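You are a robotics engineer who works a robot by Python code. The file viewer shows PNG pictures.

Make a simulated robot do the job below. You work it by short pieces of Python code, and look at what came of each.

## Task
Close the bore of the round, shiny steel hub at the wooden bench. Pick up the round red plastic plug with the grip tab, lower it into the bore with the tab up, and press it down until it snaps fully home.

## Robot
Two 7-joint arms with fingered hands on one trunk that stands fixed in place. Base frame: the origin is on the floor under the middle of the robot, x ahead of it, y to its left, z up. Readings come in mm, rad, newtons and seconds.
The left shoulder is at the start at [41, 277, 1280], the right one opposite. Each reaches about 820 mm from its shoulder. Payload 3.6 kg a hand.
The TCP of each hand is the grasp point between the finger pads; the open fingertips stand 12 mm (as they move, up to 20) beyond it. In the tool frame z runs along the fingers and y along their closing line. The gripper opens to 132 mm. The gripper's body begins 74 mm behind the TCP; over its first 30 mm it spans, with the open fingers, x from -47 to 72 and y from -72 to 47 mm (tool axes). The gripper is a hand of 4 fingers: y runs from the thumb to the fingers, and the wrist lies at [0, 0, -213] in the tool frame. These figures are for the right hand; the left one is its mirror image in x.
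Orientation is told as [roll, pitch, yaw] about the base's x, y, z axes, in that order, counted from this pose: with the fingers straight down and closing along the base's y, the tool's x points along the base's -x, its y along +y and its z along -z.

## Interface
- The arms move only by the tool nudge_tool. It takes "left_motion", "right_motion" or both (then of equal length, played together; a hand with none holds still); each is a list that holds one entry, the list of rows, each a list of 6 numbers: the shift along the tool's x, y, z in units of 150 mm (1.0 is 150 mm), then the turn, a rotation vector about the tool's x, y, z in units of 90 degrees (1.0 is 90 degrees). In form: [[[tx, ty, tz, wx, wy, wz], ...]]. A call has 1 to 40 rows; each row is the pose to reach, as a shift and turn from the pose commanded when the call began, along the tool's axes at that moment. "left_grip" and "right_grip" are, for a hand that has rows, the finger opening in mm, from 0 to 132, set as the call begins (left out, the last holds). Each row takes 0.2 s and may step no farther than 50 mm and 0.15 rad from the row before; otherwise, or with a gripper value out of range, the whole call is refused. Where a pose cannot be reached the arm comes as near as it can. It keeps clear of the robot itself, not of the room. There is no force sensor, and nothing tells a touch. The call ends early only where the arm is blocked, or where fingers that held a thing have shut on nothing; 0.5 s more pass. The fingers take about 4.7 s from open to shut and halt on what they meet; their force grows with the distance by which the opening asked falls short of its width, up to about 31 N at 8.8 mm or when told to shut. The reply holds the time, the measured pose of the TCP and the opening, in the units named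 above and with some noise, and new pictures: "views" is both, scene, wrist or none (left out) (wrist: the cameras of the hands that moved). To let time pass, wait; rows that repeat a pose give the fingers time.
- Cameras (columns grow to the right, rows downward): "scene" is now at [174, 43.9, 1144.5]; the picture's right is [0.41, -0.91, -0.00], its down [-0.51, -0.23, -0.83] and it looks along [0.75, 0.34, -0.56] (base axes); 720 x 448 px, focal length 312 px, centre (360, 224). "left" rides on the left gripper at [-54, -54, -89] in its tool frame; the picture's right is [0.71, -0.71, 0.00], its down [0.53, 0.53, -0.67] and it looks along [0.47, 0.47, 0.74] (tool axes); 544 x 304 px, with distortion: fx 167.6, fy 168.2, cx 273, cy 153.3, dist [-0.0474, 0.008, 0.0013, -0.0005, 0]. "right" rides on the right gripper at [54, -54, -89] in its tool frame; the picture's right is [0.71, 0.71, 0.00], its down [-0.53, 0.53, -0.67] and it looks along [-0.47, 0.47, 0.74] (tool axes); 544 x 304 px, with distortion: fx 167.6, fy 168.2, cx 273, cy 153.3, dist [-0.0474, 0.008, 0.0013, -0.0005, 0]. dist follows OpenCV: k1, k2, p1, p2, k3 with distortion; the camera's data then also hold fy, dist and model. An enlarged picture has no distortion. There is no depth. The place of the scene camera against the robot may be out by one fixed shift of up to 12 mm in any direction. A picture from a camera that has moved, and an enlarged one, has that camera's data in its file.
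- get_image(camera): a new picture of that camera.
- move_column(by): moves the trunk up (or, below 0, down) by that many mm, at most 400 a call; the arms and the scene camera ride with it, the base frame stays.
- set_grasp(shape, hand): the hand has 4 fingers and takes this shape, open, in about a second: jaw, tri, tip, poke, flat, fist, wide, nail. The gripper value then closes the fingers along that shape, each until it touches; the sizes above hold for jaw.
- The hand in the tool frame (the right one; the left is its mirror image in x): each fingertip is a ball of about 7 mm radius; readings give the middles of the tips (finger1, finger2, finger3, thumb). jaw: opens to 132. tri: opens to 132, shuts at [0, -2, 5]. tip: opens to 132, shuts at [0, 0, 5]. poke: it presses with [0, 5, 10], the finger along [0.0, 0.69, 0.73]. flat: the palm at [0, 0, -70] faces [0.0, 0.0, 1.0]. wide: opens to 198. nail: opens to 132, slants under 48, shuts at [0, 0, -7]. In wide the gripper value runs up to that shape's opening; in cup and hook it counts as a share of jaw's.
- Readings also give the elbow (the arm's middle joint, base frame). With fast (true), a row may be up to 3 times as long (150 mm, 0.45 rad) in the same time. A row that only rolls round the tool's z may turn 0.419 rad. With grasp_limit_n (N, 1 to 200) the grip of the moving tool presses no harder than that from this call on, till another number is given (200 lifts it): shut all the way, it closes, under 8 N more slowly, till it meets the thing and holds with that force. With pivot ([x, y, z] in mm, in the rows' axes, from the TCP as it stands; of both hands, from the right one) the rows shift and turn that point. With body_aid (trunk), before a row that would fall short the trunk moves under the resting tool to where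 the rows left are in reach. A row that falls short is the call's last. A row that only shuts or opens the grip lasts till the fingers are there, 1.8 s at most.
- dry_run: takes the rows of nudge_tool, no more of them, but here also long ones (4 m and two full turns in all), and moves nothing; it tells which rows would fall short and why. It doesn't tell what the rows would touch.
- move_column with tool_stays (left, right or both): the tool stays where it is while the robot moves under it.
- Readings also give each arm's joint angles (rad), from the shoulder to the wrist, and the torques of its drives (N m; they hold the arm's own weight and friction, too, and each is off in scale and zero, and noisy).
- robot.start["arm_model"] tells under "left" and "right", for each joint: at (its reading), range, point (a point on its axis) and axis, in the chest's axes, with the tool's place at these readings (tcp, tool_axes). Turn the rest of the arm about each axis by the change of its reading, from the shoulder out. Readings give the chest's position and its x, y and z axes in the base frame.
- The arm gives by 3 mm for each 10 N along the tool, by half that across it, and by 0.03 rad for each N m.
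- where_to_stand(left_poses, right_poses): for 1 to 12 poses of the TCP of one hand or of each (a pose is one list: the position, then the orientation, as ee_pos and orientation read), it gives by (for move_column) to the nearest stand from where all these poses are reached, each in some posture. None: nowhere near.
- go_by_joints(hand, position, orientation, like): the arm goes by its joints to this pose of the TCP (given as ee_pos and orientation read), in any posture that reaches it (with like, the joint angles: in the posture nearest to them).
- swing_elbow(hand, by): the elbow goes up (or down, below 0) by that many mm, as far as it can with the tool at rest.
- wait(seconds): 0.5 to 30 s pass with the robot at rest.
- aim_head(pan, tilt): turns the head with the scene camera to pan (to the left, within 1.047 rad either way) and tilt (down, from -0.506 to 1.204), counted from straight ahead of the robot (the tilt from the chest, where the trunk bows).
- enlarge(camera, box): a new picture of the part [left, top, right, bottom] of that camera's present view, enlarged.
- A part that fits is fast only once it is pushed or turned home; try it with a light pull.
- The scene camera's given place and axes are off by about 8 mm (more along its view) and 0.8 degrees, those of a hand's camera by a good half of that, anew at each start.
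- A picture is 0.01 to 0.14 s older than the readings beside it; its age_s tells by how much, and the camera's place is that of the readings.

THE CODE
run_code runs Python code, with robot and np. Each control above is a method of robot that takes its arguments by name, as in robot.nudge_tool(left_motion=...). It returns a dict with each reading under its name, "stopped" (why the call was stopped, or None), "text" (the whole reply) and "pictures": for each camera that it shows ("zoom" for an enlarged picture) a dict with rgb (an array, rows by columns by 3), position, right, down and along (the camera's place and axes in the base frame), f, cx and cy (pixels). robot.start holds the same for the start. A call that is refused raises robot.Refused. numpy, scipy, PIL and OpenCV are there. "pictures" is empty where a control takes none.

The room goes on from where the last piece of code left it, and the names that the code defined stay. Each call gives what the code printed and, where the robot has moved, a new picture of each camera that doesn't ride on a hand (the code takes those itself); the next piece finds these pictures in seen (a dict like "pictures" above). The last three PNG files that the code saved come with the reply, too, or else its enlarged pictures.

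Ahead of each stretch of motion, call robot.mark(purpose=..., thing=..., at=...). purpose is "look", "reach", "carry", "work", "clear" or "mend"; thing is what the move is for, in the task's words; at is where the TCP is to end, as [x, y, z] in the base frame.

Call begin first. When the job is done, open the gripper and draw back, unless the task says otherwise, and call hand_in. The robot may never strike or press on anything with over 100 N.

Request:
begin()

```text
The code runs in /workdir/runs/start0.
time_s: 0.0
left_ee_pos: [448.0, 390.0, 1214.8]
left_orientation: [0.0, 0.0, 0.003]
left_gripper_width: 132.1
left_shape: jaw
left_fingertips: [[-72.6, -0.1, 4.8], [-0.3, 73.6, 4.8], [73.4, -0.4, 5.6], [-0.5, -72.7, 5.5]]
left_joint angles: [1.433, 1.396, -1.028, 1.67, -1.335, 1.822, -0.93]
left_joint torques: [10.08, 6.19, 3.84, -1.37, 0.06, 0.0, 0.24]
left_elbow: [208.8, 536.1, 1352.3]
right_ee_pos: [417.5, -12.1, 1216.9]
right_orientation: [-0.002, 0.001, 0.0]
right_gripper_width: 131.6
right_shape: jaw
right_fingertips: [[72.5, 1.0, 5.5], [0.1, 71.8, 5.3], [-72.3, 0.2, 4.8], [0.5, -73.2, 4.3]]
right_joint angles: [1.665, 0.421, -0.942, 1.48, 1.667, -1.918, -0.141]
right_joint torques: [13.27, 4.03, 6.39, -0.95, -0.06, -0.07, 0.07]
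right_elbow: [351.0, -273.9, 1331.7]
trunk travel left (down, up): [-540.0, 136.0]
chest position: [1.2, 0.4, 1262.5]
chest axes: [[1.0, -0.0003, -0.006], [0.0003, 1.0, -0.0001], [0.006, 0.0, 1.0]]
head pan, tilt: [0.422, 0.595]
at 0 s; pictures: scene
```

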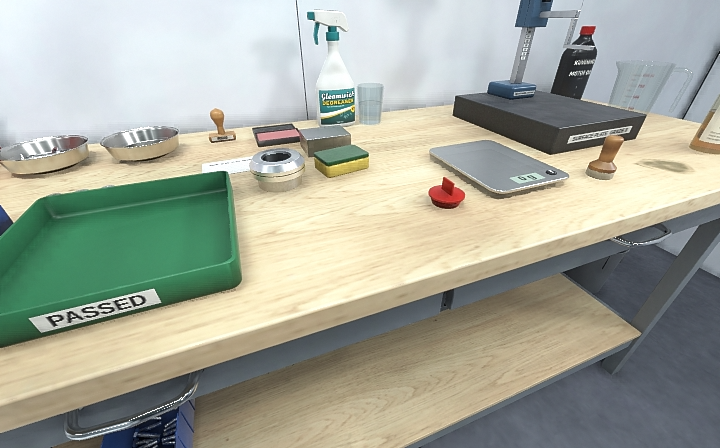

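```python
from PIL import Image
import json
print({k:v for k,v in robot.start.items() if k not in('pictures','text')})
def save(p,name,s=1):
    im=Image.fromarray(p['rgb']); 
    if s!=1: im=im.resize((int(im.width*s),int(im.height*s)),Image.LANCZOS)
    im.save(name)
def info(p): return {k:(np.round(v,4).tolist() if not isinstance(v,str) else v) for k,v in p.items() if k!='rgb'}
S0=robot.start['pictures']['scene']; print(info(S0))
zp=robot.enlarge(camera='scene',box=[410,165,485,220])['pictures']['zoom']; save(zp,'zp.png'); print(info(zp),zp['rgb'].shape)
zh=robot.enlarge(camera='scene',box=[235,138,320,200])['pictures']['zoom']; save(zh,'zh.png'); print(info(zh),zh['rgb'].shape)
```

```text
{'stopped': None, 'time_s': 0.0, 'left_ee_pos': [448.0, 390.0, 1214.8], 'left_orientation': [0.0, 0.0, 0.003], 'left_gripper_width': 132.1, 'left_shape': 'jaw', 'left_fingertips': [[-72.6, -0.1, 4.8], [-0.3, 73.6, 4.8], [73.4, -0.4, 5.6], [-0.5, -72.7, 5.5]], 'left_joint angles': [1.433, 1.396, -1.028, 1.67, -1.335, 1.822, -0.93], 'left_joint torques': [10.08, 6.19, 3.84, -1.37, 0.06, 0.0, 0.24], 'left_elbow': [208.8, 536.1, 1352.3], 'right_ee_pos': [417.5, -12.1, 1216.9], 'right_orientation': [-0.002, 0.001, 0.0], 'right_gripper_width': 131.6, 'right_shape': 'jaw', 'right_fingertips': [[72.5, 1.0, 5.5], [0.1, 71.8, 5.3], [-72.3, 0.2, 4.8], [0.5, -73.2, 4.3]], 'right_joint angles': [1.665, 0.421, -0.942, 1.48, 1.667, -1.918, -0.141], 'right_joint torques': [13.27, 4.03, 6.39, -0.95, -0.06, -0.07, 0.07], 'right_elbow': [351.0, -273.9, 1331.7], 'trunk travel left (down, up)': [-540.0, 136.0], 'chest position': [1.2, 0.4, 1262.5], 'chest axes': [[1.0, -0.0003, -0.006], [0.0003, 1.0, -0.0001], [0.006, 0.0, 1.0]], 'head pan, tilt': [0.422, 0.595], 'arm_model': {'left': {'at': [1.43361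, 1.39679, -1.0273, 1.67011, -1.3343, 1.82212, -0.93078], 'range': [[-1.15192, 2.96706], [-0.40143, 2.56563], [-2.56563, 2.56563], [0.03491, 2.51327], [-2.86234, 2.86234], [-2.00713, 2.00713], [-3.00197, 3.00197]], 'point': [[18.8, 214.5, 1.5], [38.7, 277.4, 18.1], [81.0, 358.7, 37.2], [203.8, 534.0, 89.7], [290.8, 504.5, 119.8], [442.8, 391.4, 169.5], [443.1, 391.4, 114.5]], 'axis': [[0.0003, -0.9553, -0.2956], [0.136, -0.2928, 0.9465], [-0.452, -0.8685, -0.2037], [0.3396, 0.0437, -0.9396], [-0.776, 0.5775, -0.2537], [0.5963, 0.8028, 0.0035], [-0.0062, 0.0003, 1.0]], 'slides': [False, False, False, False, False, False, False], 'tcp': [444.1, 391.4, -43.4], 'tool_axes': [[-1.0, -0.0011, -0.0062], [-0.0011, 1.0, -0.0003], [0.0062, -0.0003, -1.0]]}, 'right': {'at': [1.66504, 0.42028, -0.94248, 1.48074, 1.66627, -1.91724, -0.14102], 'range': [[-1.15192, 2.96706], [-0.40143, 2.56563], [-2.56563, 2.56563], [0.03491, 2.51327], [-2.86234, 2.86234], [-2.00713, 2.00713], [-3.00197, 3.00197]], 'point': [[18.8, -214.6, 1.5], [38.8, -276.2, 22.5], [131.3, -284.3, 34.3], [348.4, -275.8, 71.3], [388.9, -195.0, 105.5], [414.3, -12.6, 172.2], [414.6, -12.6, 117.2]], 'axis': [[-0.0003, -0.9554, 0.2955], [0.0949, -0.2942, -0.951], [0.9883, -0.0871, 0.1256], [-0.1472, -0.3215, 0.9354], [0.1298, 0.9313, 0.3405], [0.9901, -0.14, 0.0057], [0.0058, 0.0002, -1.0]], 'slides': [False, False, False, False, False, False, False], 'tcp': [415.6, -12.6, -40.7], 'tool_axes': [[-1.0, -0.0005, -0.0058], [-0.0005, 1.0, 0.0002], [0.0058, 0.0002, -1.0]]}}}
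{'position': [174.0, 43.9, 1144.5], 'right': [0.4095, -0.9123, -0.0003], 'down': [-0.5124, -0.2297, -0.8275], 'along': [0.7549, 0.339, -0.5615], 'f': 312.1, 'cx': 360.0, 'cy': 224.0, 'age_s': 0.034}
{'position': [174.0, 43.9, 1144.5], 'right': [0.4095, -0.9123, -0.0003], 'down': [-0.5124, -0.2297, -0.8275], 'along': [0.7549, 0.339, -0.5615], 'f': 2542.5, 'cx': -352.7, 'cy': 480.6, 'age_s': 0.034} (448, 720, 3)
{'position': [174.0, 43.9, 1144.5], 'right': [0.4095, -0.9123, -0.0003], 'down': [-0.5124, -0.2297, -0.8275], 'along': [0.7549, 0.339, -0.5615], 'f': 2255.4, 'cx': 956.1, 'cy': 621.4, 'age_s': 0.034} (448, 720, 3)
at 0 s; pictures: zp.png, zh.png
```

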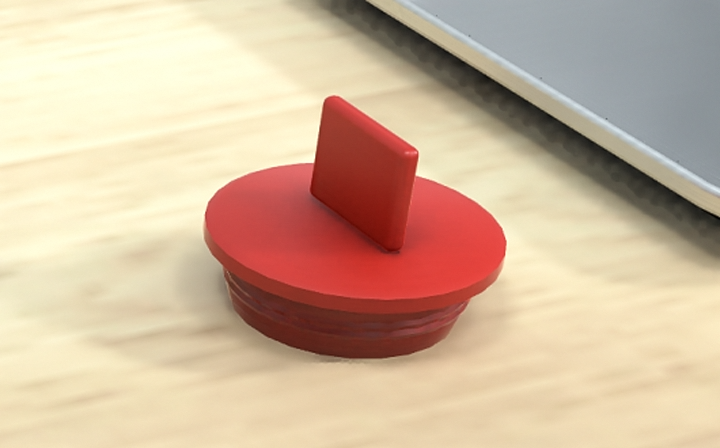

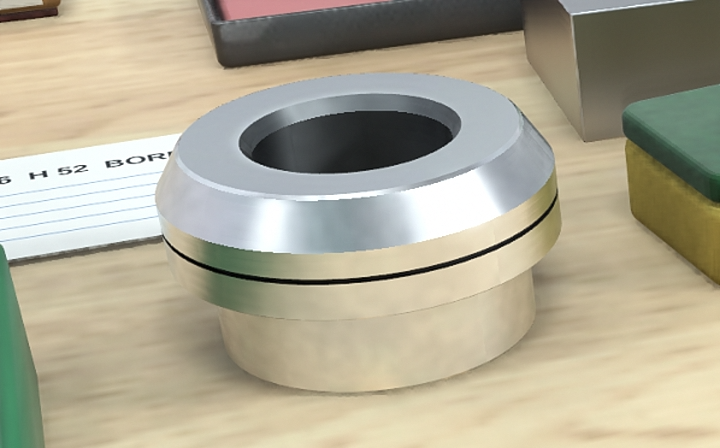

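```python
L0=robot.get_image(camera='left')['pictures']['left']; save(L0,'L0.png',2); print(info(L0))
R0=robot.get_image(camera='right')['pictures']['right']; save(R0,'R0.png',2); print(info(R0))
```

```text
{'position': [501.6, 336.8, 1305.2], 'right': [-0.7072, -0.707, 0.0], 'down': [-0.5257, 0.5259, 0.6686], 'along': [-0.4728, 0.4728, -0.7436], 'f': 167.6, 'cx': 273.0, 'cy': 153.3, 'fy': 168.2, 'dist': [-0.0474, 0.008, 0.0013, -0.0005, 0.0], 'model': 'radial', 'age_s': 0.035}
{'position': [363.9, -66.2, 1308.5], 'right': [-0.707, 0.7072, 0.0008], 'down': [0.5271, 0.5261, 0.6673], 'along': [0.4715, 0.4722, -0.7447], 'f': 167.6, 'cx': 273.0, 'cy': 153.3, 'fy': 168.2, 'dist': [-0.0474, 0.008, 0.0013, -0.0005, 0.0], 'model': 'radial', 'age_s': 0.045}
at 0 s; pictures: L0.png, R0.png
```

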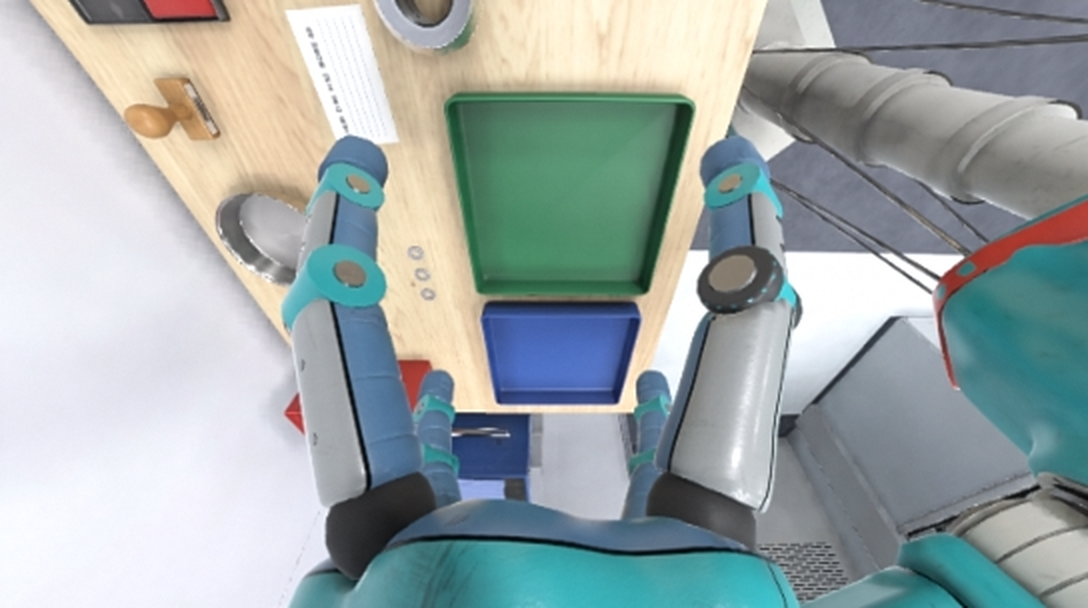

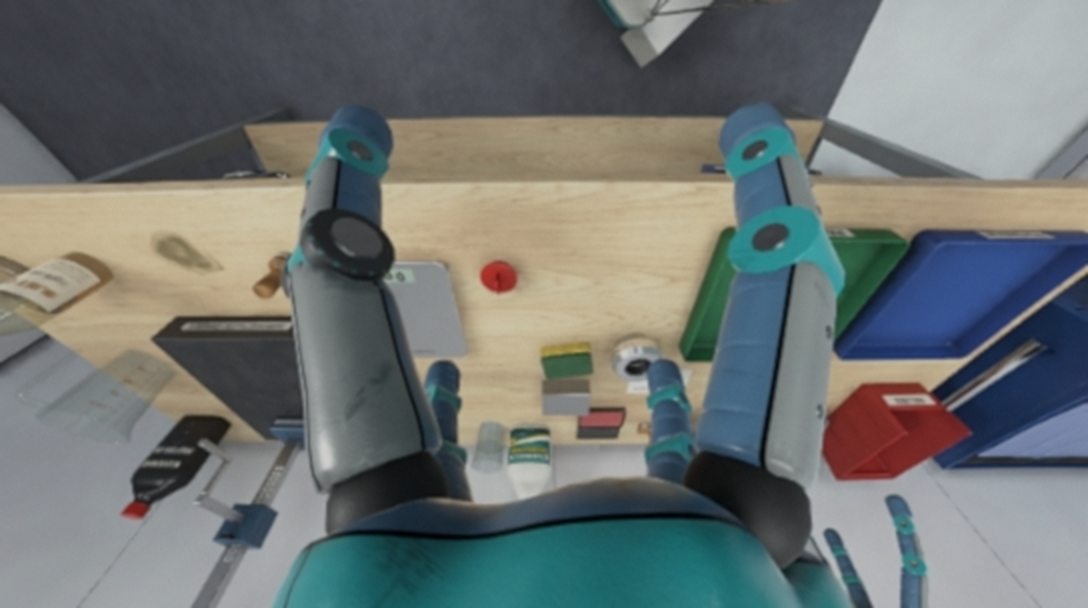

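```python
zpR=robot.enlarge(camera='right',box=[222,123,277,154])['pictures']['zoom']; save(zpR,'zpR.png',1.5); print(info(zpR),zpR['rgb'].shape)
zhR=robot.enlarge(camera='right',box=[290,163,350,197])['pictures']['zoom']; save(zhR,'zhR.png',1.5); print(info(zhR))
zhL=robot.enlarge(camera='left',box=[130,0,260,74])['pictures']['zoom']; save(zhL,'zhL.png',2); print(info(zhL))
```

```text
{'position': [363.9, -66.2, 1308.5], 'right': [-0.707, 0.7072, 0.0008], 'down': [0.5271, 0.5261, 0.6673], 'along': [0.4715, 0.4722, -0.7447], 'f': 1649.5, 'cx': 504.6, 'cy': 299.5, 'age_s': 0.045} (307, 544, 3)
{'position': [363.9, -66.2, 1308.5], 'right': [-0.707, 0.7072, 0.0008], 'down': [0.5271, 0.5261, 0.6673], 'along': [0.4715, 0.4722, -0.7447], 'f': 1494.6, 'cx': -151.8, 'cy': -86.0, 'age_s': 0.045}
{'position': [501.6, 336.8, 1305.2], 'right': [-0.7072, -0.707, 0.0], 'down': [-0.5257, 0.5259, 0.6686], 'along': [-0.4728, 0.4728, -0.7436], 'f': 620.0, 'cx': 577.5, 'cy': 603.1, 'age_s': 0.035}
at 0 s; pictures: zpR.png, zhR.png, zhL.png
```

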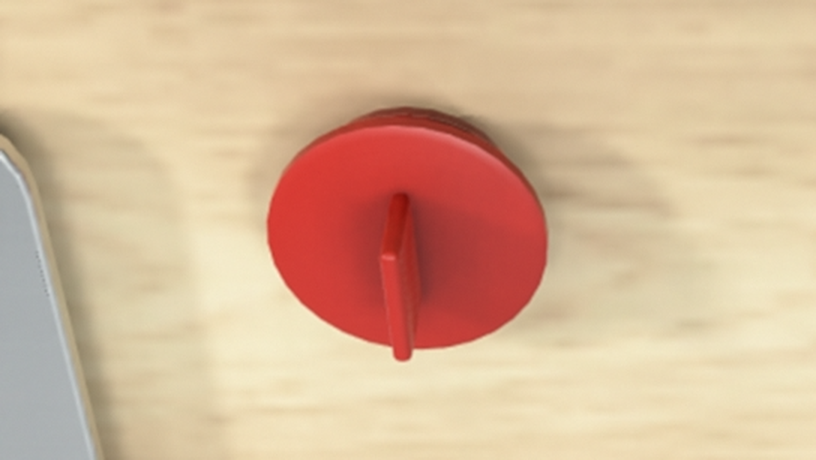

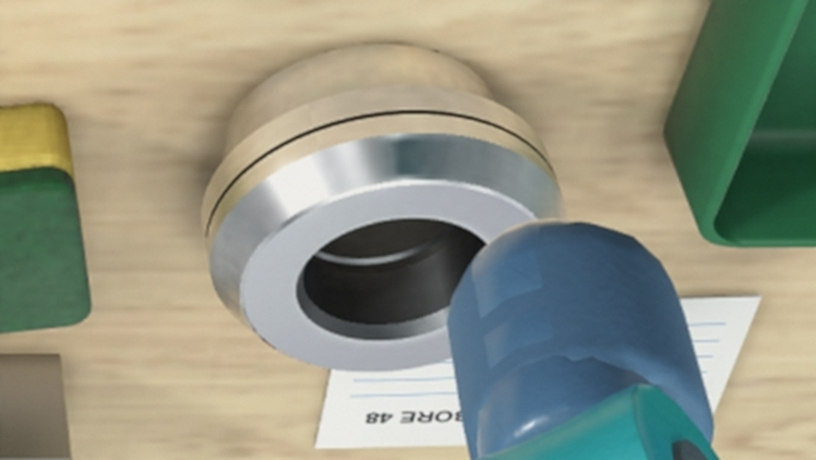

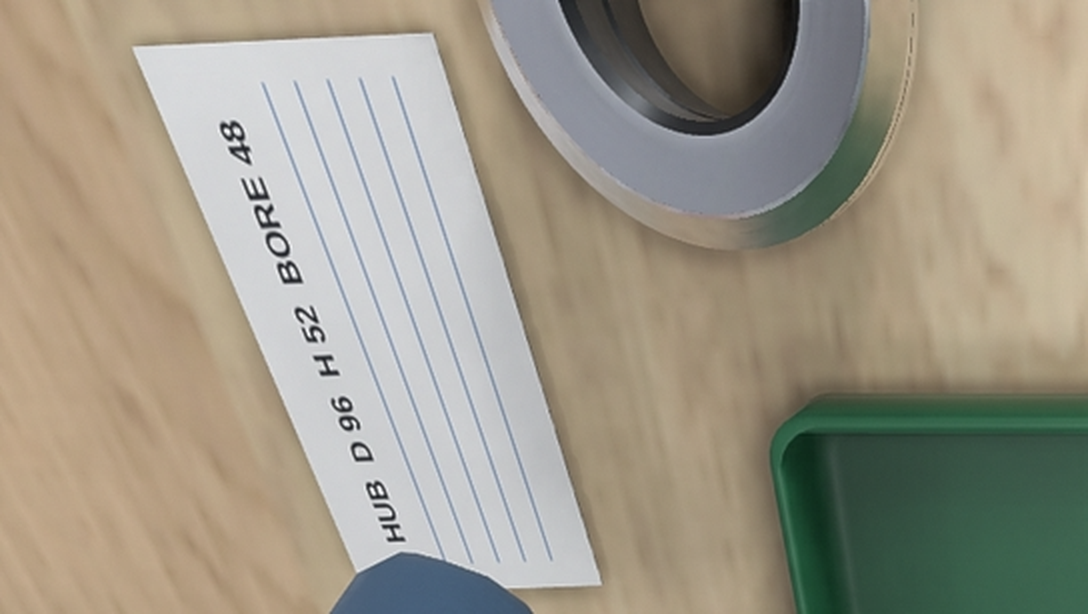

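```python
import cv2
from scipy.optimize import least_squares
from scipy.spatial.transform import Rotation as Rot
def ray(p,u,v):
    if 'dist' in p and p.get('dist') is not None:
        K=np.array([[p['f'],0,p['cx']],[0,p['fy'],p['cy']],[0,0,1]])
        x,y=cv2.undistortPointsIter(np.array([[[u,v]]],float),K,np.array(p['dist'],float),None,None,(3,50,1e-9))[0,0]
    else:
        x=(u-p['cx'])/p['f']; y=(v-p['cy'])/p['f']
    d=np.array(p['along'])+x*np.array(p['right'])+y*np.array(p['down'])
    return np.array(p['position'],float),d/np.linalg.norm(d)
def proj(p,X):
    X=np.atleast_2d(X)-np.array(p['position'])
    z=X@np.array(p['along']); x=X@np.array(p['right'])/z; y=X@np.array(p['down'])/z
    if 'dist' in p and p.get('dist') is not None:
        k1,k2,p1,p2,k3=p['dist']; r2=x*x+y*y; rad=1+k1*r2+k2*r2*r2+k3*r2**3
        x,y=x*rad+2*p1*x*y+p2*(r2+2*x*x), y*rad+p1*(r2+2*y*y)+2*p2*x*y
        return np.stack([p['cx']+p['f']*x,p['cy']+p['fy']*y],-1)
    return np.stack([p['cx']+p['f']*x,p['cy']+p['f']*y],-1)
def tri(*rays):
    A=np.zeros((3,3));b=np.zeros(3)
    for o,d in rays:
        M=np.eye(3)-np.outer(d,d);A+=M;b+=M@o
    X=np.linalg.solve(A,b)
    return X.round(1),[round(float(np.linalg.norm(np.cross(X-o,d))),1) for o,d in rays]
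def onz(p,u,v,z):
    o,d=ray(p,u,v); return o+d*(z-o[2])/d[2]
print('tab near top',tri(ray(zp,411,151),ray(zpR,389/1.5,256/1.5)))
print('tab far top',tri(ray(zp,331,98),ray(zpR,402/1.5,356/1.5)))
print('tab near bottom',tri(ray(zp,395,251),ray(zpR,401/1.5,194/1.5)))
print('flange c',tri(ray(zp,356,228),ray(zpR,407/1.5,237/1.5)))
print('hub c',tri(ray(zh,349,133),ray(zhR,398/1.5,279/1.5)))
# card corners
print('card',tri(ray(zhL,134/2,46/2),ray(zhR,315/1.5,447/1.5)))
print('card',tri(ray(zhL,601/2,585/2),ray(zhR,760/1.5,296/1.5)))
```

```text
tab near top (array([617.6,  88.3, 931. ]), [0.1, 0.1])
tab far top (array([635.8, 106.5, 930.1]), [0.3, 0.3])
tab near bottom (array([617.7,  88.2, 910.3]), [0.3, 0.3])
flange c (array([626.1,  96.7, 908.9]), [0.0, 0.0])
hub c (array([584.3, 388.8, 937.3]), [0.6, 0.6])
card (array([686.3, 509.7, 884.6]), [0.0, 0.0])
card (array([543.2, 542.6, 882.7]), [0.2, 0.2])
at 0 s; pictures: none, as the robot has not moved
```

```python
def circ(c,r,n=120,R=np.eye(3),a0=0,a1=360):
    t=np.radians(np.linspace(a0,a1,n)); return np.array(c,float)+(np.stack([r*np.cos(t),r*np.sin(t),0*t],-1))@R.T
def overlay(p,curves,name,s=2):
    im=cv2.resize(p['rgb'],None,fx=s,fy=s,interpolation=cv2.INTER_CUBIC).copy()
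    cols=[(0,255,0),(0,0,255),(255,0,255),(0,255,255),(255,255,0),(255,128,0)]
    for i,C in enumerate(curves):
        for u,v in (proj(p,C)+0.5)*s-0.5:
            if abs(u)<1e4 and abs(v)<1e4: cv2.circle(im,(int(round(u)),int(round(v))),1,cols[i%6],-1)
    Image.fromarray(im).save(name)
def fitc(p,pts,z):
    P=np.array([onz(p,u,v,z)[:2] for u,v in pts])
    r=least_squares(lambda q:np.linalg.norm(P-q[:2],axis=1)-q[2],[*P.mean(0),25]); return r.x.round(2),r.fun.round(2)
print('flange',fitc(zp,[(205,216),(230,181),(300,163),(440,183),(490,213),(506,245),(480,280),(420,298),(360,298),(290,286),(230,256)],909))
print('flangeR',fitc(zpR,np.array([(267,228),(300,156),(400,125),(480,148),(530,195),(547,245),(520,313),(440,348),(350,336),(290,290)])/1.5,909))
for z in (883,885,887): print('base',z,fitc(zp,[(234,309),(260,333),(300,350),(350,358),(400,355),(430,346),(450,331)],z))
print('hub chamfer',fitc(zh,[(238,146),(262,116),(310,99),(370,93),(430,100),(461,123),(440,151),(390,168),(330,174),(270,168)],937.3))
print('hub top',fitc(zh,[(176,158),(215,108),(290,81),(380,71),(470,80),(522,118),(490,158),(420,184),(320,196),(220,187)],937.3))
P0=np.array([626.1,96.7,909]);H0=np.array([584.3,388.8,937.3])
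overlay(zp,[circ(P0,28.5),circ(P0-[0,0,4],28.5),circ(P0-[0,0,24],22.5)],'o1.png')
overlay(zh,[circ(H0,26.5),circ(H0,41),circ(H0-[0,0,4],24),circ(H0-[0,0,12],48),circ(H0-[0,0,52],39)],'o2.png')
overlay(zhL,[circ(H0,26.5),circ(H0,41),circ(H0-[0,0,4],24),circ(H0-[0,0,12],48)],'o3.png')
print('tray corner',tri(ray(S0,226,172),ray(zhL,790/2,425/2)))
print('sponge',tri(ray(zh,622,112),ray(zhR,88/1.5,318/1.5)))
print('scale',tri(ray(S0,430,150),ray(R0,465/2,354/2)),tri(ray(S0,498,192),ray(R0,444/2,263/2)))
```

```text
flange (array([626.04,  97.15,  28.11]), array([ 0.2 , -0.1 , -0.56,  0.14,  0.4 ,  0.21, -0.27, -0.27, -0.43,
        0.35,  0.33]))
flangeR (array([626.92,  97.49,  28.17]), array([-0.16,  0.15,  0.13, -0.04, -0.2 , -0.02,  0.18, -0.09,  0.16,
       -0.13]))
base 883 (array([643.18,  99.4 ,  22.65]), array([-0.17,  0.12,  0.23, -0.07, -0.24, -0.04,  0.17]))
base 885 (array([639.59,  98.98,  22.48]), array([-0.17,  0.12,  0.23, -0.07, -0.24, -0.04,  0.17]))
base 887 (array([636.  ,  98.55,  22.3 ]), array([-0.17,  0.12,  0.23, -0.06, -0.24, -0.04,  0.17]))
hub chamfer (array([584.25, 387.75,  25.97]), array([ 0.31,  0.1 ,  0.21, -0.37, -0.25,  0.18,  0.48,  0.01, -0.58,
       -0.08]))
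hub top (array([585.24, 388.32,  40.08]), array([ 0.97, -0.6 , -0.23, -0.31,  0.28,  0.6 ,  0.11, -0.47, -0.98,
        0.64]))
tray corner (array([524.4, 451.2, 920.8]), [1.2, 1.2])
sponge (array([669.8, 366.7, 915.9]), [1.0, 1.0])
scale (array([809.9, 167.5, 904.3]), [0.5, 0.5]) (array([660.6,  23.7, 909.7]), [0.1, 0.1])
at 0 s; pictures: o1.png, o2.png, o3.png
```

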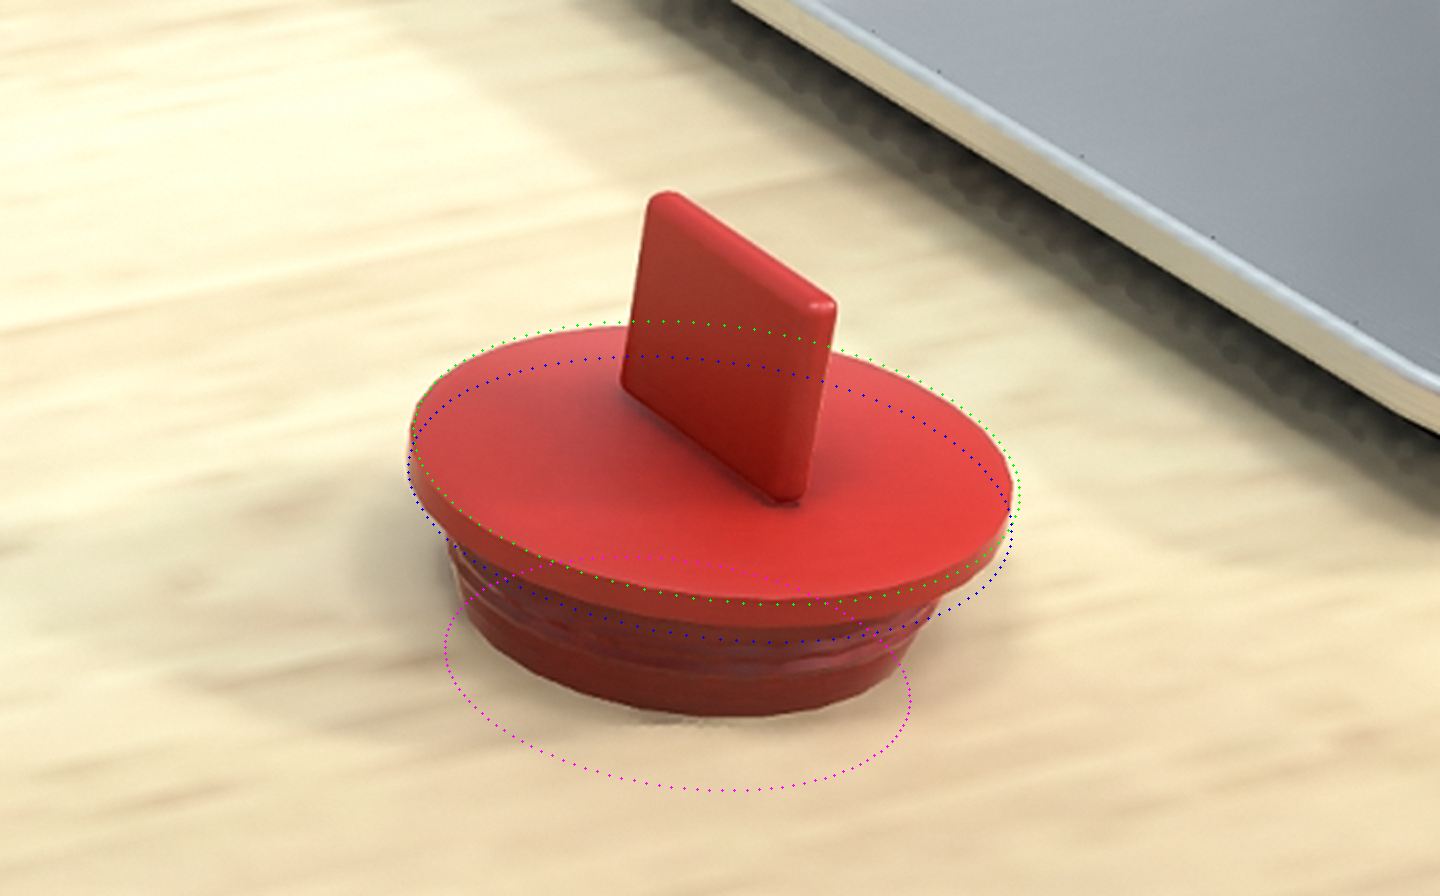

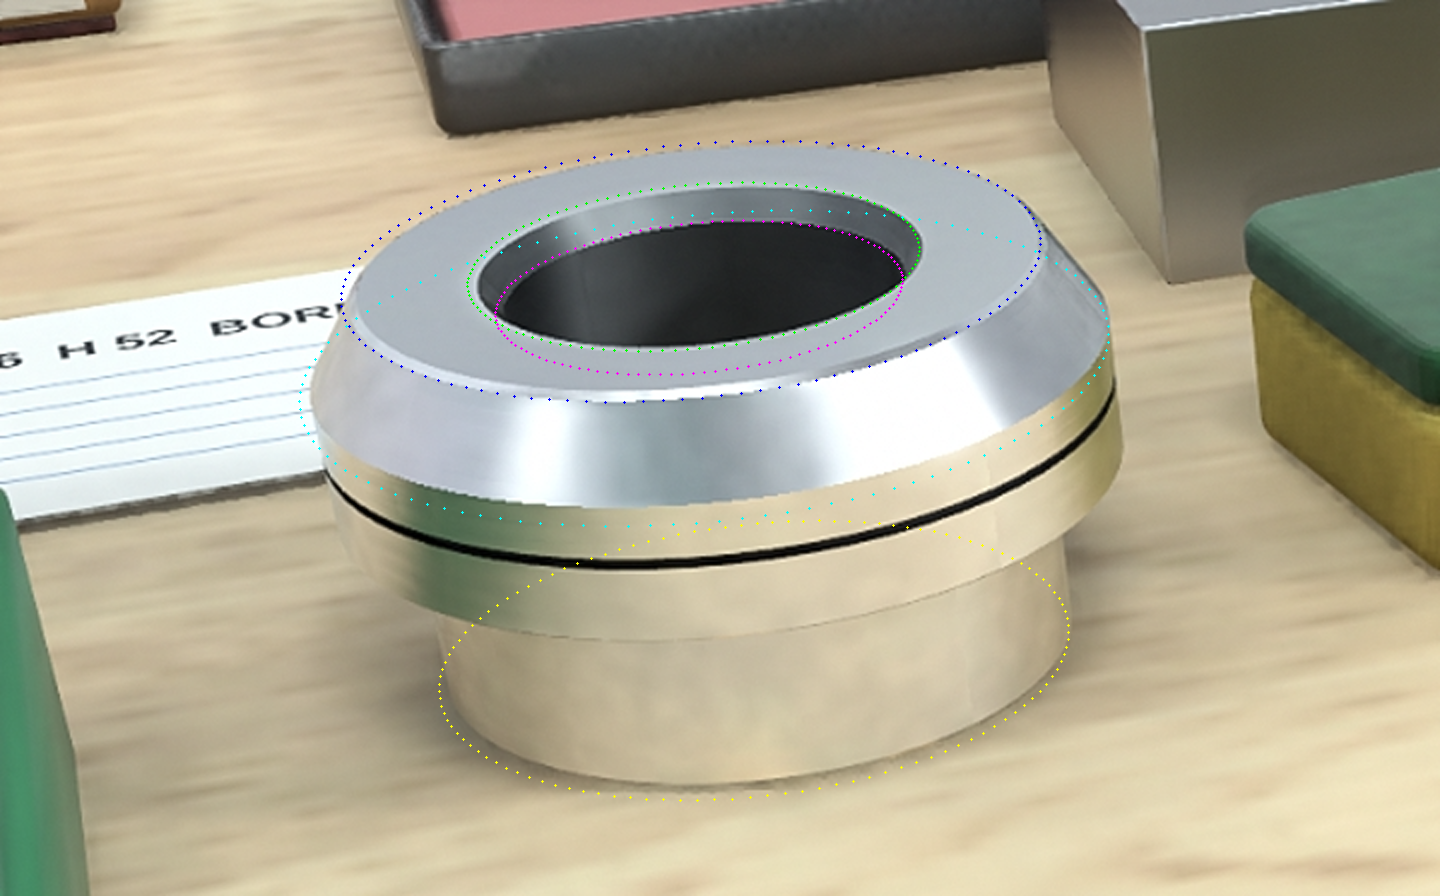

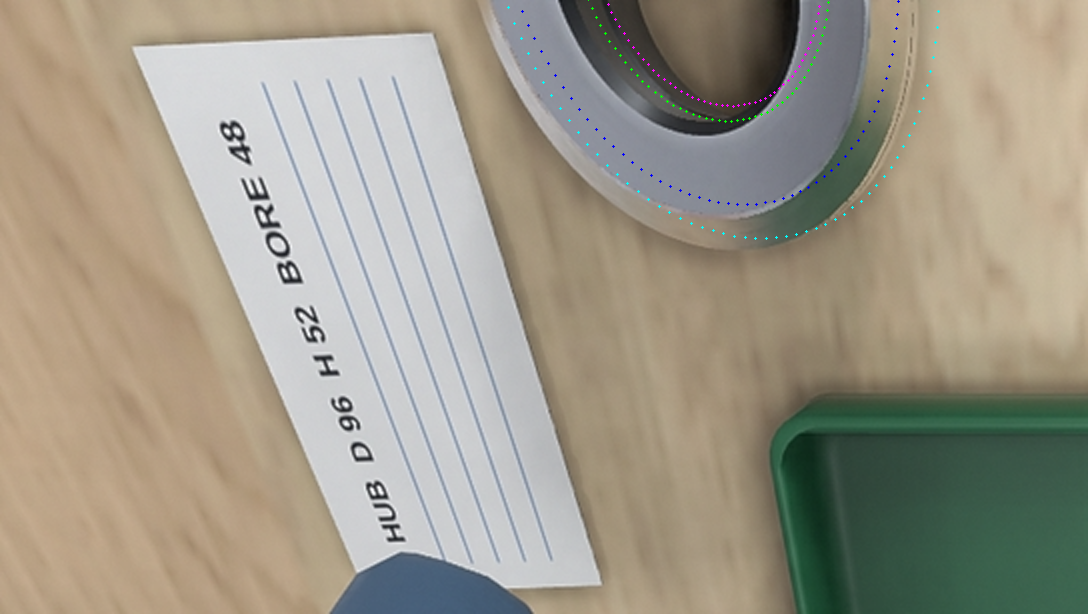

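```python
RB=np.diag([-1.,1,-1])
def Rof(rpy): return Rot.from_euler('xyz',rpy).as_matrix()@RB
cmd={'p':np.array([448.,390,1214.8]),'R':Rof([0,0,0.001])}
def rows_of(poses):
    out=[]
    for p,R in poses:
        t=cmd['R'].T@(np.array(p)-cmd['p'])/150; w=Rot.from_matrix(cmd['R'].T@R).as_rotvec()/(np.pi/2)
        out.append([float(x) for x in (*t,*w)])
    return [out]
def line(p1,R1,n,p0=None,R0_=None,ease=True):
    p0=cmd['p'] if p0 is None else np.array(p0,float); Ra=cmd['R'] if R0_ is None else R0_
    rv=Rot.from_matrix(Ra.T@R1).as_rotvec(); out=[]
    for i in range(1,n+1):
        s=i/n
        if ease: s=0.5-0.5*np.cos(np.pi*s)
        out.append((p0+(np.array(p1)-p0)*s,Ra@Rot.from_rotvec(rv*s).as_matrix()))
    return out
def show(r):
    for k in ('stopped','time_s','left_ee_pos','left_orientation','left_gripper_width','left_fingertips','left_joint angles','left_joint torques','left_elbow','chest position'): print(k,r.get(k))
def go(poses,**kw):
    r=robot.nudge_tool(left_motion=rows_of(poses),**kw)
    cmd['p'],cmd['R']=np.array(poses[-1][0],float),poses[-1][1]
    print('cmd',cmd['p'].round(1)); show(r)
    if r['stopped']: print(r['text'])
    return r
Rg=Rof([0,0,np.pi/4])
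d=robot.dry_run(left_motion=rows_of([([626,97,985],Rg),([626,97,915],Rg),([626,97,990],Rg),([586,390,990],Rg),([586,390,930],Rg)]))
print(d['text'])
```

```text
left hand would fall short: row 1, 2, 3 (row 1: the arm is stretched; short by 18.0 mm and 0.035 rad; another posture of the arm reaches the last pose; with body_aid the robot looks for a place from which the rows are in reach)
left fingertips at the last pose, as now bent (base frame): [[636.0, 443.0, 926.0], [533.0, 443.0, 926.0], [533.0, 340.0, 926.0], [636.0, 340.0, 926.0]]
at 0 s; pictures: scene
```

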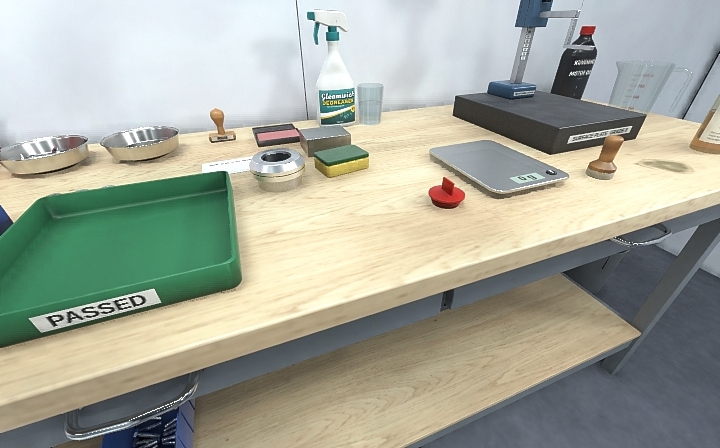

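```python
y=np.pi/4
for poses in ([[626,97,985,0,0,y],[626,97,918,0,0,y],[586,390,990,0,0,y],[586,390,935,0,0,y]],
              [[626,97,918,0,0,y]],[[636,92,985,0,0,y],[636,92,915,0,0,y],[596,395,990,0,0,y],[596,395,930,0,0,y]],
              [[650,85,985,0,0,y],[650,85,915,0,0,y],[596,395,990,0,0,y],[596,395,930,0,0,y]]):
    print(robot.where_to_stand(left_poses=poses)['text'])
print('right');
print(robot.where_to_stand(right_poses=[[626,97,918,0,0,y]])['text'])
```

```text
by: None
by: None
by: None
by: None
right
by: None
at 0 s; pictures: scene
```

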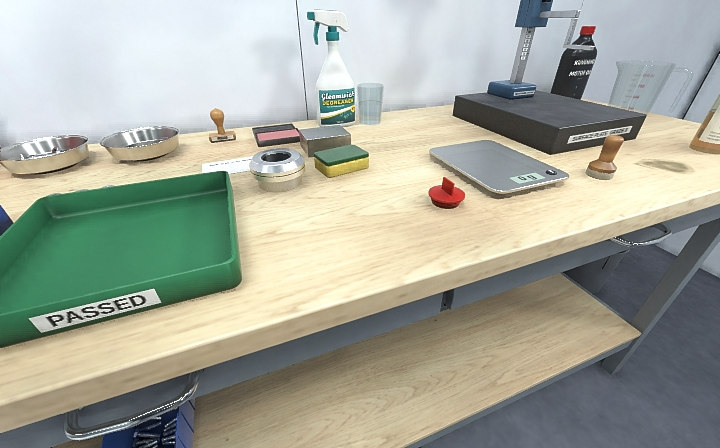

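```python
AM=robot.start['arm_model']['left']
def fk(q):
    R=np.eye(3);t=np.zeros(3);pts=[]
    for i in range(7):
        a=np.array(AM['axis'][i]);a/=np.linalg.norm(a);p=np.array(AM['point'][i])
        pts.append(R@p+t)
        Ri=Rot.from_rotvec(a*(q[i]-AM['at'][i])).as_matrix()
        t=t+R@(p-Ri@p);R=R@Ri
    return R@np.array(AM['tcp'])+t,R@np.array(AM['tool_axes']).T,np.array(pts)
for e in (0.035,0.2,0.4,0.6,0.8,1.0):
    q=np.array(AM['at']);q[3]=e;_,_,pts=fk(q);print(e,np.linalg.norm(pts[5]-pts[1]).round(1))
print('bench edge',onz(R0,200,91,890).round(),onz(R0,340,91,890).round())
def leanR(ax,ay,yaw=np.pi/4):
    return Rof([0,0,yaw])@Rot.from_rotvec(np.radians([ax,ay,0])).as_matrix()
def rpy(R): return Rot.from_matrix(R@RB).as_euler('xyz')
for ax,ay in ((0,0),(5,0),(8,0),(10,0),(12,0),(15,0),(6,-4),(8,-5)):
    R=leanR(ax,ay); w=np.array([630,97,922])-213*R[:,2]
    print(ax,ay,w.round(),[np.linalg.norm(w-[41,277,1280-h]).round() for h in (0,60,100,150)],robot.where_to_stand(left_poses=[[630,97,920,*rpy(R)],[630,97,985,*rpy(R)]])['text'])
```

```text
0.035 601.0
0.2 602.9
0.4 599.7
0.6 590.6
0.8 575.5
1.0 554.7
bench edge [610. -82. 890.] [358. 170. 890.]
0 0 [ 630.   97. 1135.] [np.float64(633.0), np.float64(622.0), np.float64(618.0), np.float64(616.0)] by: None
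5 0 [ 617.  110. 1134.] [np.float64(617.0), np.float64(606.0), np.float64(601.0), np.float64(600.0)] by: None
8 0 [ 609.  118. 1133.] [np.float64(608.0), np.float64(596.0), np.float64(592.0), np.float64(590.0)] by: None
10 0 [ 604.  123. 1132.] [np.float64(602.0), np.float64(590.0), np.float64(585.0), np.float64(583.0)] by: None
12 0 [ 599.  128. 1130.] [np.float64(596.0), np.float64(584.0), np.float64(579.0), np.float64(577.0)] by: None
15 0 [ 591.  136. 1128.] [np.float64(588.0), np.float64(575.0), np.float64(570.0), np.float64(568.0)] by: -200.0
6 -4 [ 604.  102. 1133.] [np.float64(607.0), np.float64(596.0), np.float64(591.0), np.float64(589.0)] by: None
8 -5 [ 596.  105. 1132.] [np.float64(600.0), np.float64(588.0), np.float64(583.0), np.float64(581.0)] by: None
at 0 s; pictures: scene
```

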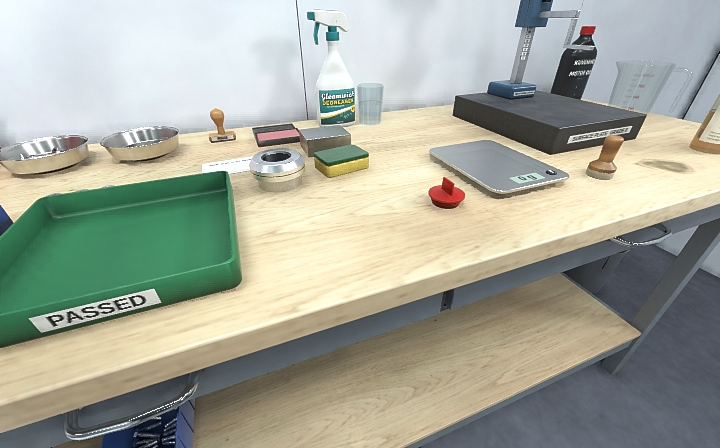

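```python
for ax,ay in ((8,0),(10,0),(12,0),(14,0),(16,0),(18,0),(10,-6),(12,-6),(14,-7)):
    R=leanR(ax,ay)
    d=robot.dry_run(left_motion=rows_of([([628,97,985],R),([628,97,922],R)]))
    print(ax,ay,[np.linalg.norm(np.array([628,97,z])-213*R[:,2]-[41,277,1280]).round() for z in (985,922)],d['text'].split('\n')[0])
print([k for k in d])
for z in (990,930):
    print(robot.dry_run(left_motion=rows_of([([592,395,z],Rg)]))['text'].split('\n')[0])
```

```text
8 0 [np.float64(594.0), np.float64(606.0)] every row is in reach
10 0 [np.float64(588.0), np.float64(600.0)] every row is in reach
12 0 [np.float64(582.0), np.float64(594.0)] every row is in reach
14 0 [np.float64(576.0), np.float64(589.0)] every row is in reach
16 0 [np.float64(570.0), np.float64(583.0)] every row is in reach
18 0 [np.float64(564.0), np.float64(578.0)] every row is in reach
10 -6 [np.float64(577.0), np.float64(590.0)] every row is in reach
12 -6 [np.float64(571.0), np.float64(584.0)] every row is in reach
14 -7 [np.float64(564.0), np.float64(577.0)] every row is in reach
['stopped', 'text', 'every row is in reach', 'left fingertips at the last pose, as now bent (base frame)', 'pictures']
every row is in reach
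every row is in reach
at 0 s; pictures: scene
```

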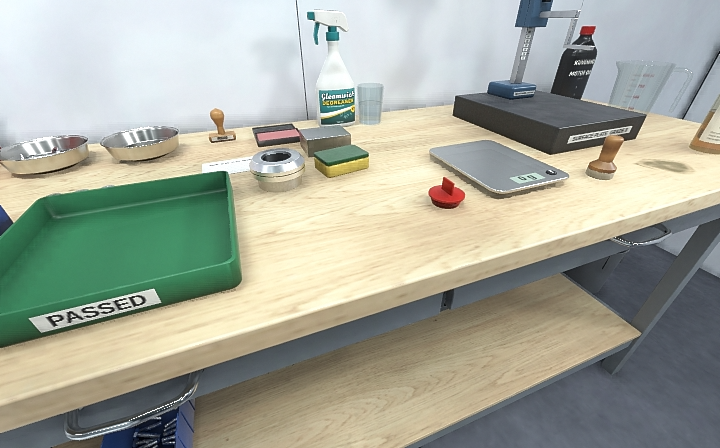

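```python
for xy in ([628,97],[638,94]):
  for ax,ay in ((4,0),(6,0),(7,0),(8,0),(10,0),(12,0)):
    R=leanR(ax,ay)
    d=robot.dry_run(left_motion=rows_of([([*xy,985],R),([*xy,918],R)]))
    print(xy,ax,ay,d['text'].split('\n')[0])
```

```text
[628, 97] 4 0 left hand would fall short: row 1, 2 (row 1: the arm is stretched; short by 3.0 mm and 0.0 rad; the last pose is in reach with the trunk moved by -100.0 mm; with body_aid the robot looks for a place from which the rows are in reach)
[628, 97] 6 0 left hand would fall short: row 2 (row 2: the arm is stretched; short by 33.0 mm and 0.0 rad; the last pose is in reach with the trunk moved by -50.0 mm; with body_aid the robot looks for a place from which the rows are in reach)
[628, 97] 7 0 left hand would fall short: row 2 (row 2: the arm is stretched; short by 18.0 mm and 0.0 rad; the last pose is in reach with the trunk moved by -50.0 mm; with body_aid the robot looks for a place from which the rows are in reach)
[628, 97] 8 0 every row is in reach
[628, 97] 10 0 every row is in reach
[628, 97] 12 0 every row is in reach
[638, 94] 4 0 left hand would fall short: row 1, 2 (row 1: the arm is stretched; short by 19.0 mm and 0.035 rad; the last pose is in reach with the trunk moved by -150.0 mm; with body_aid the robot looks for a place from which the rows are in reach)
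[638, 94] 6 0 left hand would fall short: row 1, 2 (row 1: the arm is stretched; short by 10.0 mm and 0.017 rad; the last pose is in reach with the trunk moved by -100.0 mm; with body_aid the robot looks for a place from which the rows are in reach)
[638, 94] 7 0 left hand would fall short: row 1, 2 (row 1: the arm is stretched; short by 5.0 mm and 0.0 rad; the last pose is in reach with the trunk moved by -100.0 mm; with body_aid the robot looks for a place from which the rows are in reach)
[638, 94] 8 0 left hand would fall short: row 2 (row 2: the arm is stretched; short by 56.0 mm and 0.0 rad; the last pose is in reach with the trunk moved by -50.0 mm; with body_aid the robot looks for a place from which the rows are in reach)
[638, 94] 10 0 left hand would fall short: row 2 (row 2: the arm is stretched; short by 23.0 mm and 0.0 rad; the last pose is in reach with the trunk moved by -50.0 mm; with body_aid the robot looks for a place from which the rows are in reach)
[638, 94] 12 0 every row is in reach
at 0 s; pictures: scene
```

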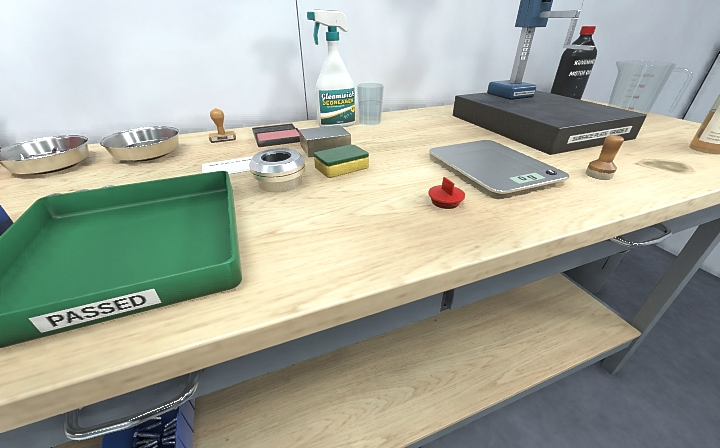

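```python
robot.mark(purpose='reach',thing='red plastic plug',at=[627,97,922])
r=robot.set_grasp(shape='tip',hand='left'); show(r)
r=robot.move_column(by=-100); show(r); print(r['chest axes'],r['right_ee_pos'])
rcol=r
S1=robot.get_image(camera='scene')['pictures']['scene']; print(info(S1))
```

```text
stopped None
time_s 0.9
left_ee_pos [448.0, 390.1, 1214.9]
left_orientation [0.0, 0.002, 0.003]
left_gripper_width 132.1
left_fingertips [[-94.5, 0.6, -8.9], [-0.3, 73.6, 4.8], [95.9, 0.2, -8.8], [-0.5, -72.7, 5.5]]
left_joint angles [1.433, 1.396, -1.028, 1.669, -1.333, 1.824, -0.932]
left_joint torques [10.07, 7.06, 3.68, -1.17, 0.04, 0.05, 0.23]
left_elbow [208.8, 536.1, 1352.3]
chest position [1.2, 0.4, 1262.5]
stopped None
time_s 2.6
left_ee_pos [446.6, 392.1, 1114.1]
left_orientation [0.0, 0.002, 0.003]
left_gripper_width 131.7
left_fingertips [[-97.4, -0.2, -10.6], [-0.3, 73.6, 4.8], [95.0, 0.1, -7.7], [-0.5, -72.7, 5.5]]
left_joint angles [1.283, 1.342, -0.766, 1.681, -1.412, 1.941, -0.899]
left_joint torques [9.3, 7.5, 3.4, -0.7, -0.02, -0.13, 0.21]
left_elbow [219.0, 534.1, 1220.3]
chest position [5.7, 0.4, 1161.3]
[[0.9997, -0.0002, -0.0244], [0.0002, 1.0, 0.0], [0.0244, 0.0, 0.9997]] [419.3, -13.0, 1117.3]
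{'position': [174.2, 43.8, 1043.4], 'right': [0.4095, -0.9123, -0.0002], 'down': [-0.512, -0.2296, -0.8277], 'along': [0.7551, 0.3391, -0.5612], 'f': 312.1, 'cx': 360.0, 'cy': 224.0, 'age_s': 0.038}
at 3 s; pictures: scene
```

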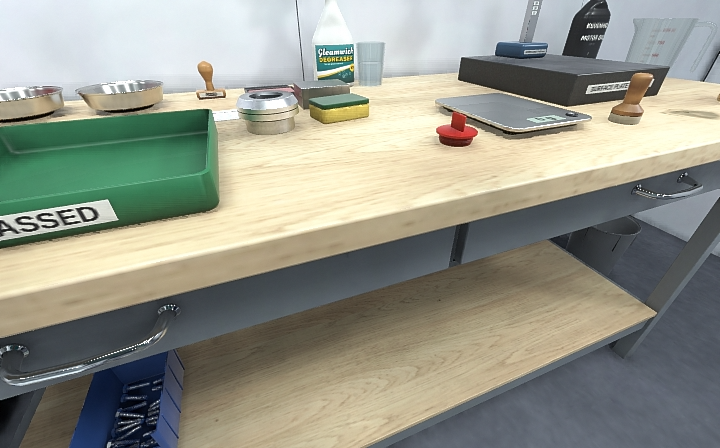

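```python
zp1=robot.enlarge(camera='scene',box=[418,105,498,155])['pictures']['zoom']; save(zp1,'zp1.png',2)
zh1=robot.enlarge(camera='scene',box=[222,83,312,139])['pictures']['zoom']; save(zh1,'zh1.png',2)
rr=robot.get_image(camera='left'); L1=rr['pictures']['left']; save(L1,'L1.png',2); print(rr.keys())
zpR1=robot.enlarge(camera='right',box=[215,135,275,169])['pictures']['zoom']
cmd['p']=np.array([446.6,392.1,1114.1]); cmd['R']=Rof([0,0.001,0.002])
d=robot.dry_run(left_motion=[[[0,0,0,0,0,0]]]); print(d['text'])
for xy in ([628,97],[638,94]):
  for ax,ay in ((2,0),(4,0),(5,0),(6,0),(7,0),(8,0)):
    R=leanR(ax,ay)
    d=robot.dry_run(left_motion=rows_of([([*xy,985],R),([*xy,918],R)]))
    print(xy,ax,ay,d['text'].split('\n')[0][:130])
```

```text
dict_keys(['stopped', 'text', 'taken', 'pictures'])
every row is in reach
left fingertips at the last pose, as now bent (base frame): [[543.0, 392.0, 1126.0], [446.0, 464.0, 1111.0], [351.0, 391.0, 1124.0], [446.0, 318.0, 1111.0]]
[628, 97] 2 0 every row is in reach
[628, 97] 4 0 every row is in reach
[628, 97] 5 0 every row is in reach
[628, 97] 6 0 every row is in reach
[628, 97] 7 0 every row is in reach
[628, 97] 8 0 every row is in reach
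[638, 94] 2 0 left hand would fall short: row 1, 2 (row 1: the arm is stretched; short by 14.0 mm and 0.017 rad; the last pose is in reach with 
[638, 94] 4 0 left hand would fall short: row 1, 2 (row 1: the arm is stretched; short by 5.0 mm and 0.017 rad; the last pose is in reach with t
[638, 94] 5 0 left hand would fall short: row 2 (row 2: the arm is stretched; short by 11.0 mm and 0.0 rad; the last pose is in reach with the t
[638, 94] 6 0 every row is in reach
[638, 94] 7 0 every row is in reach
[638, 94] 8 0 every row is in reach
at 3 s; pictures: scene, zp1.png, zh1.png, L1.png
```

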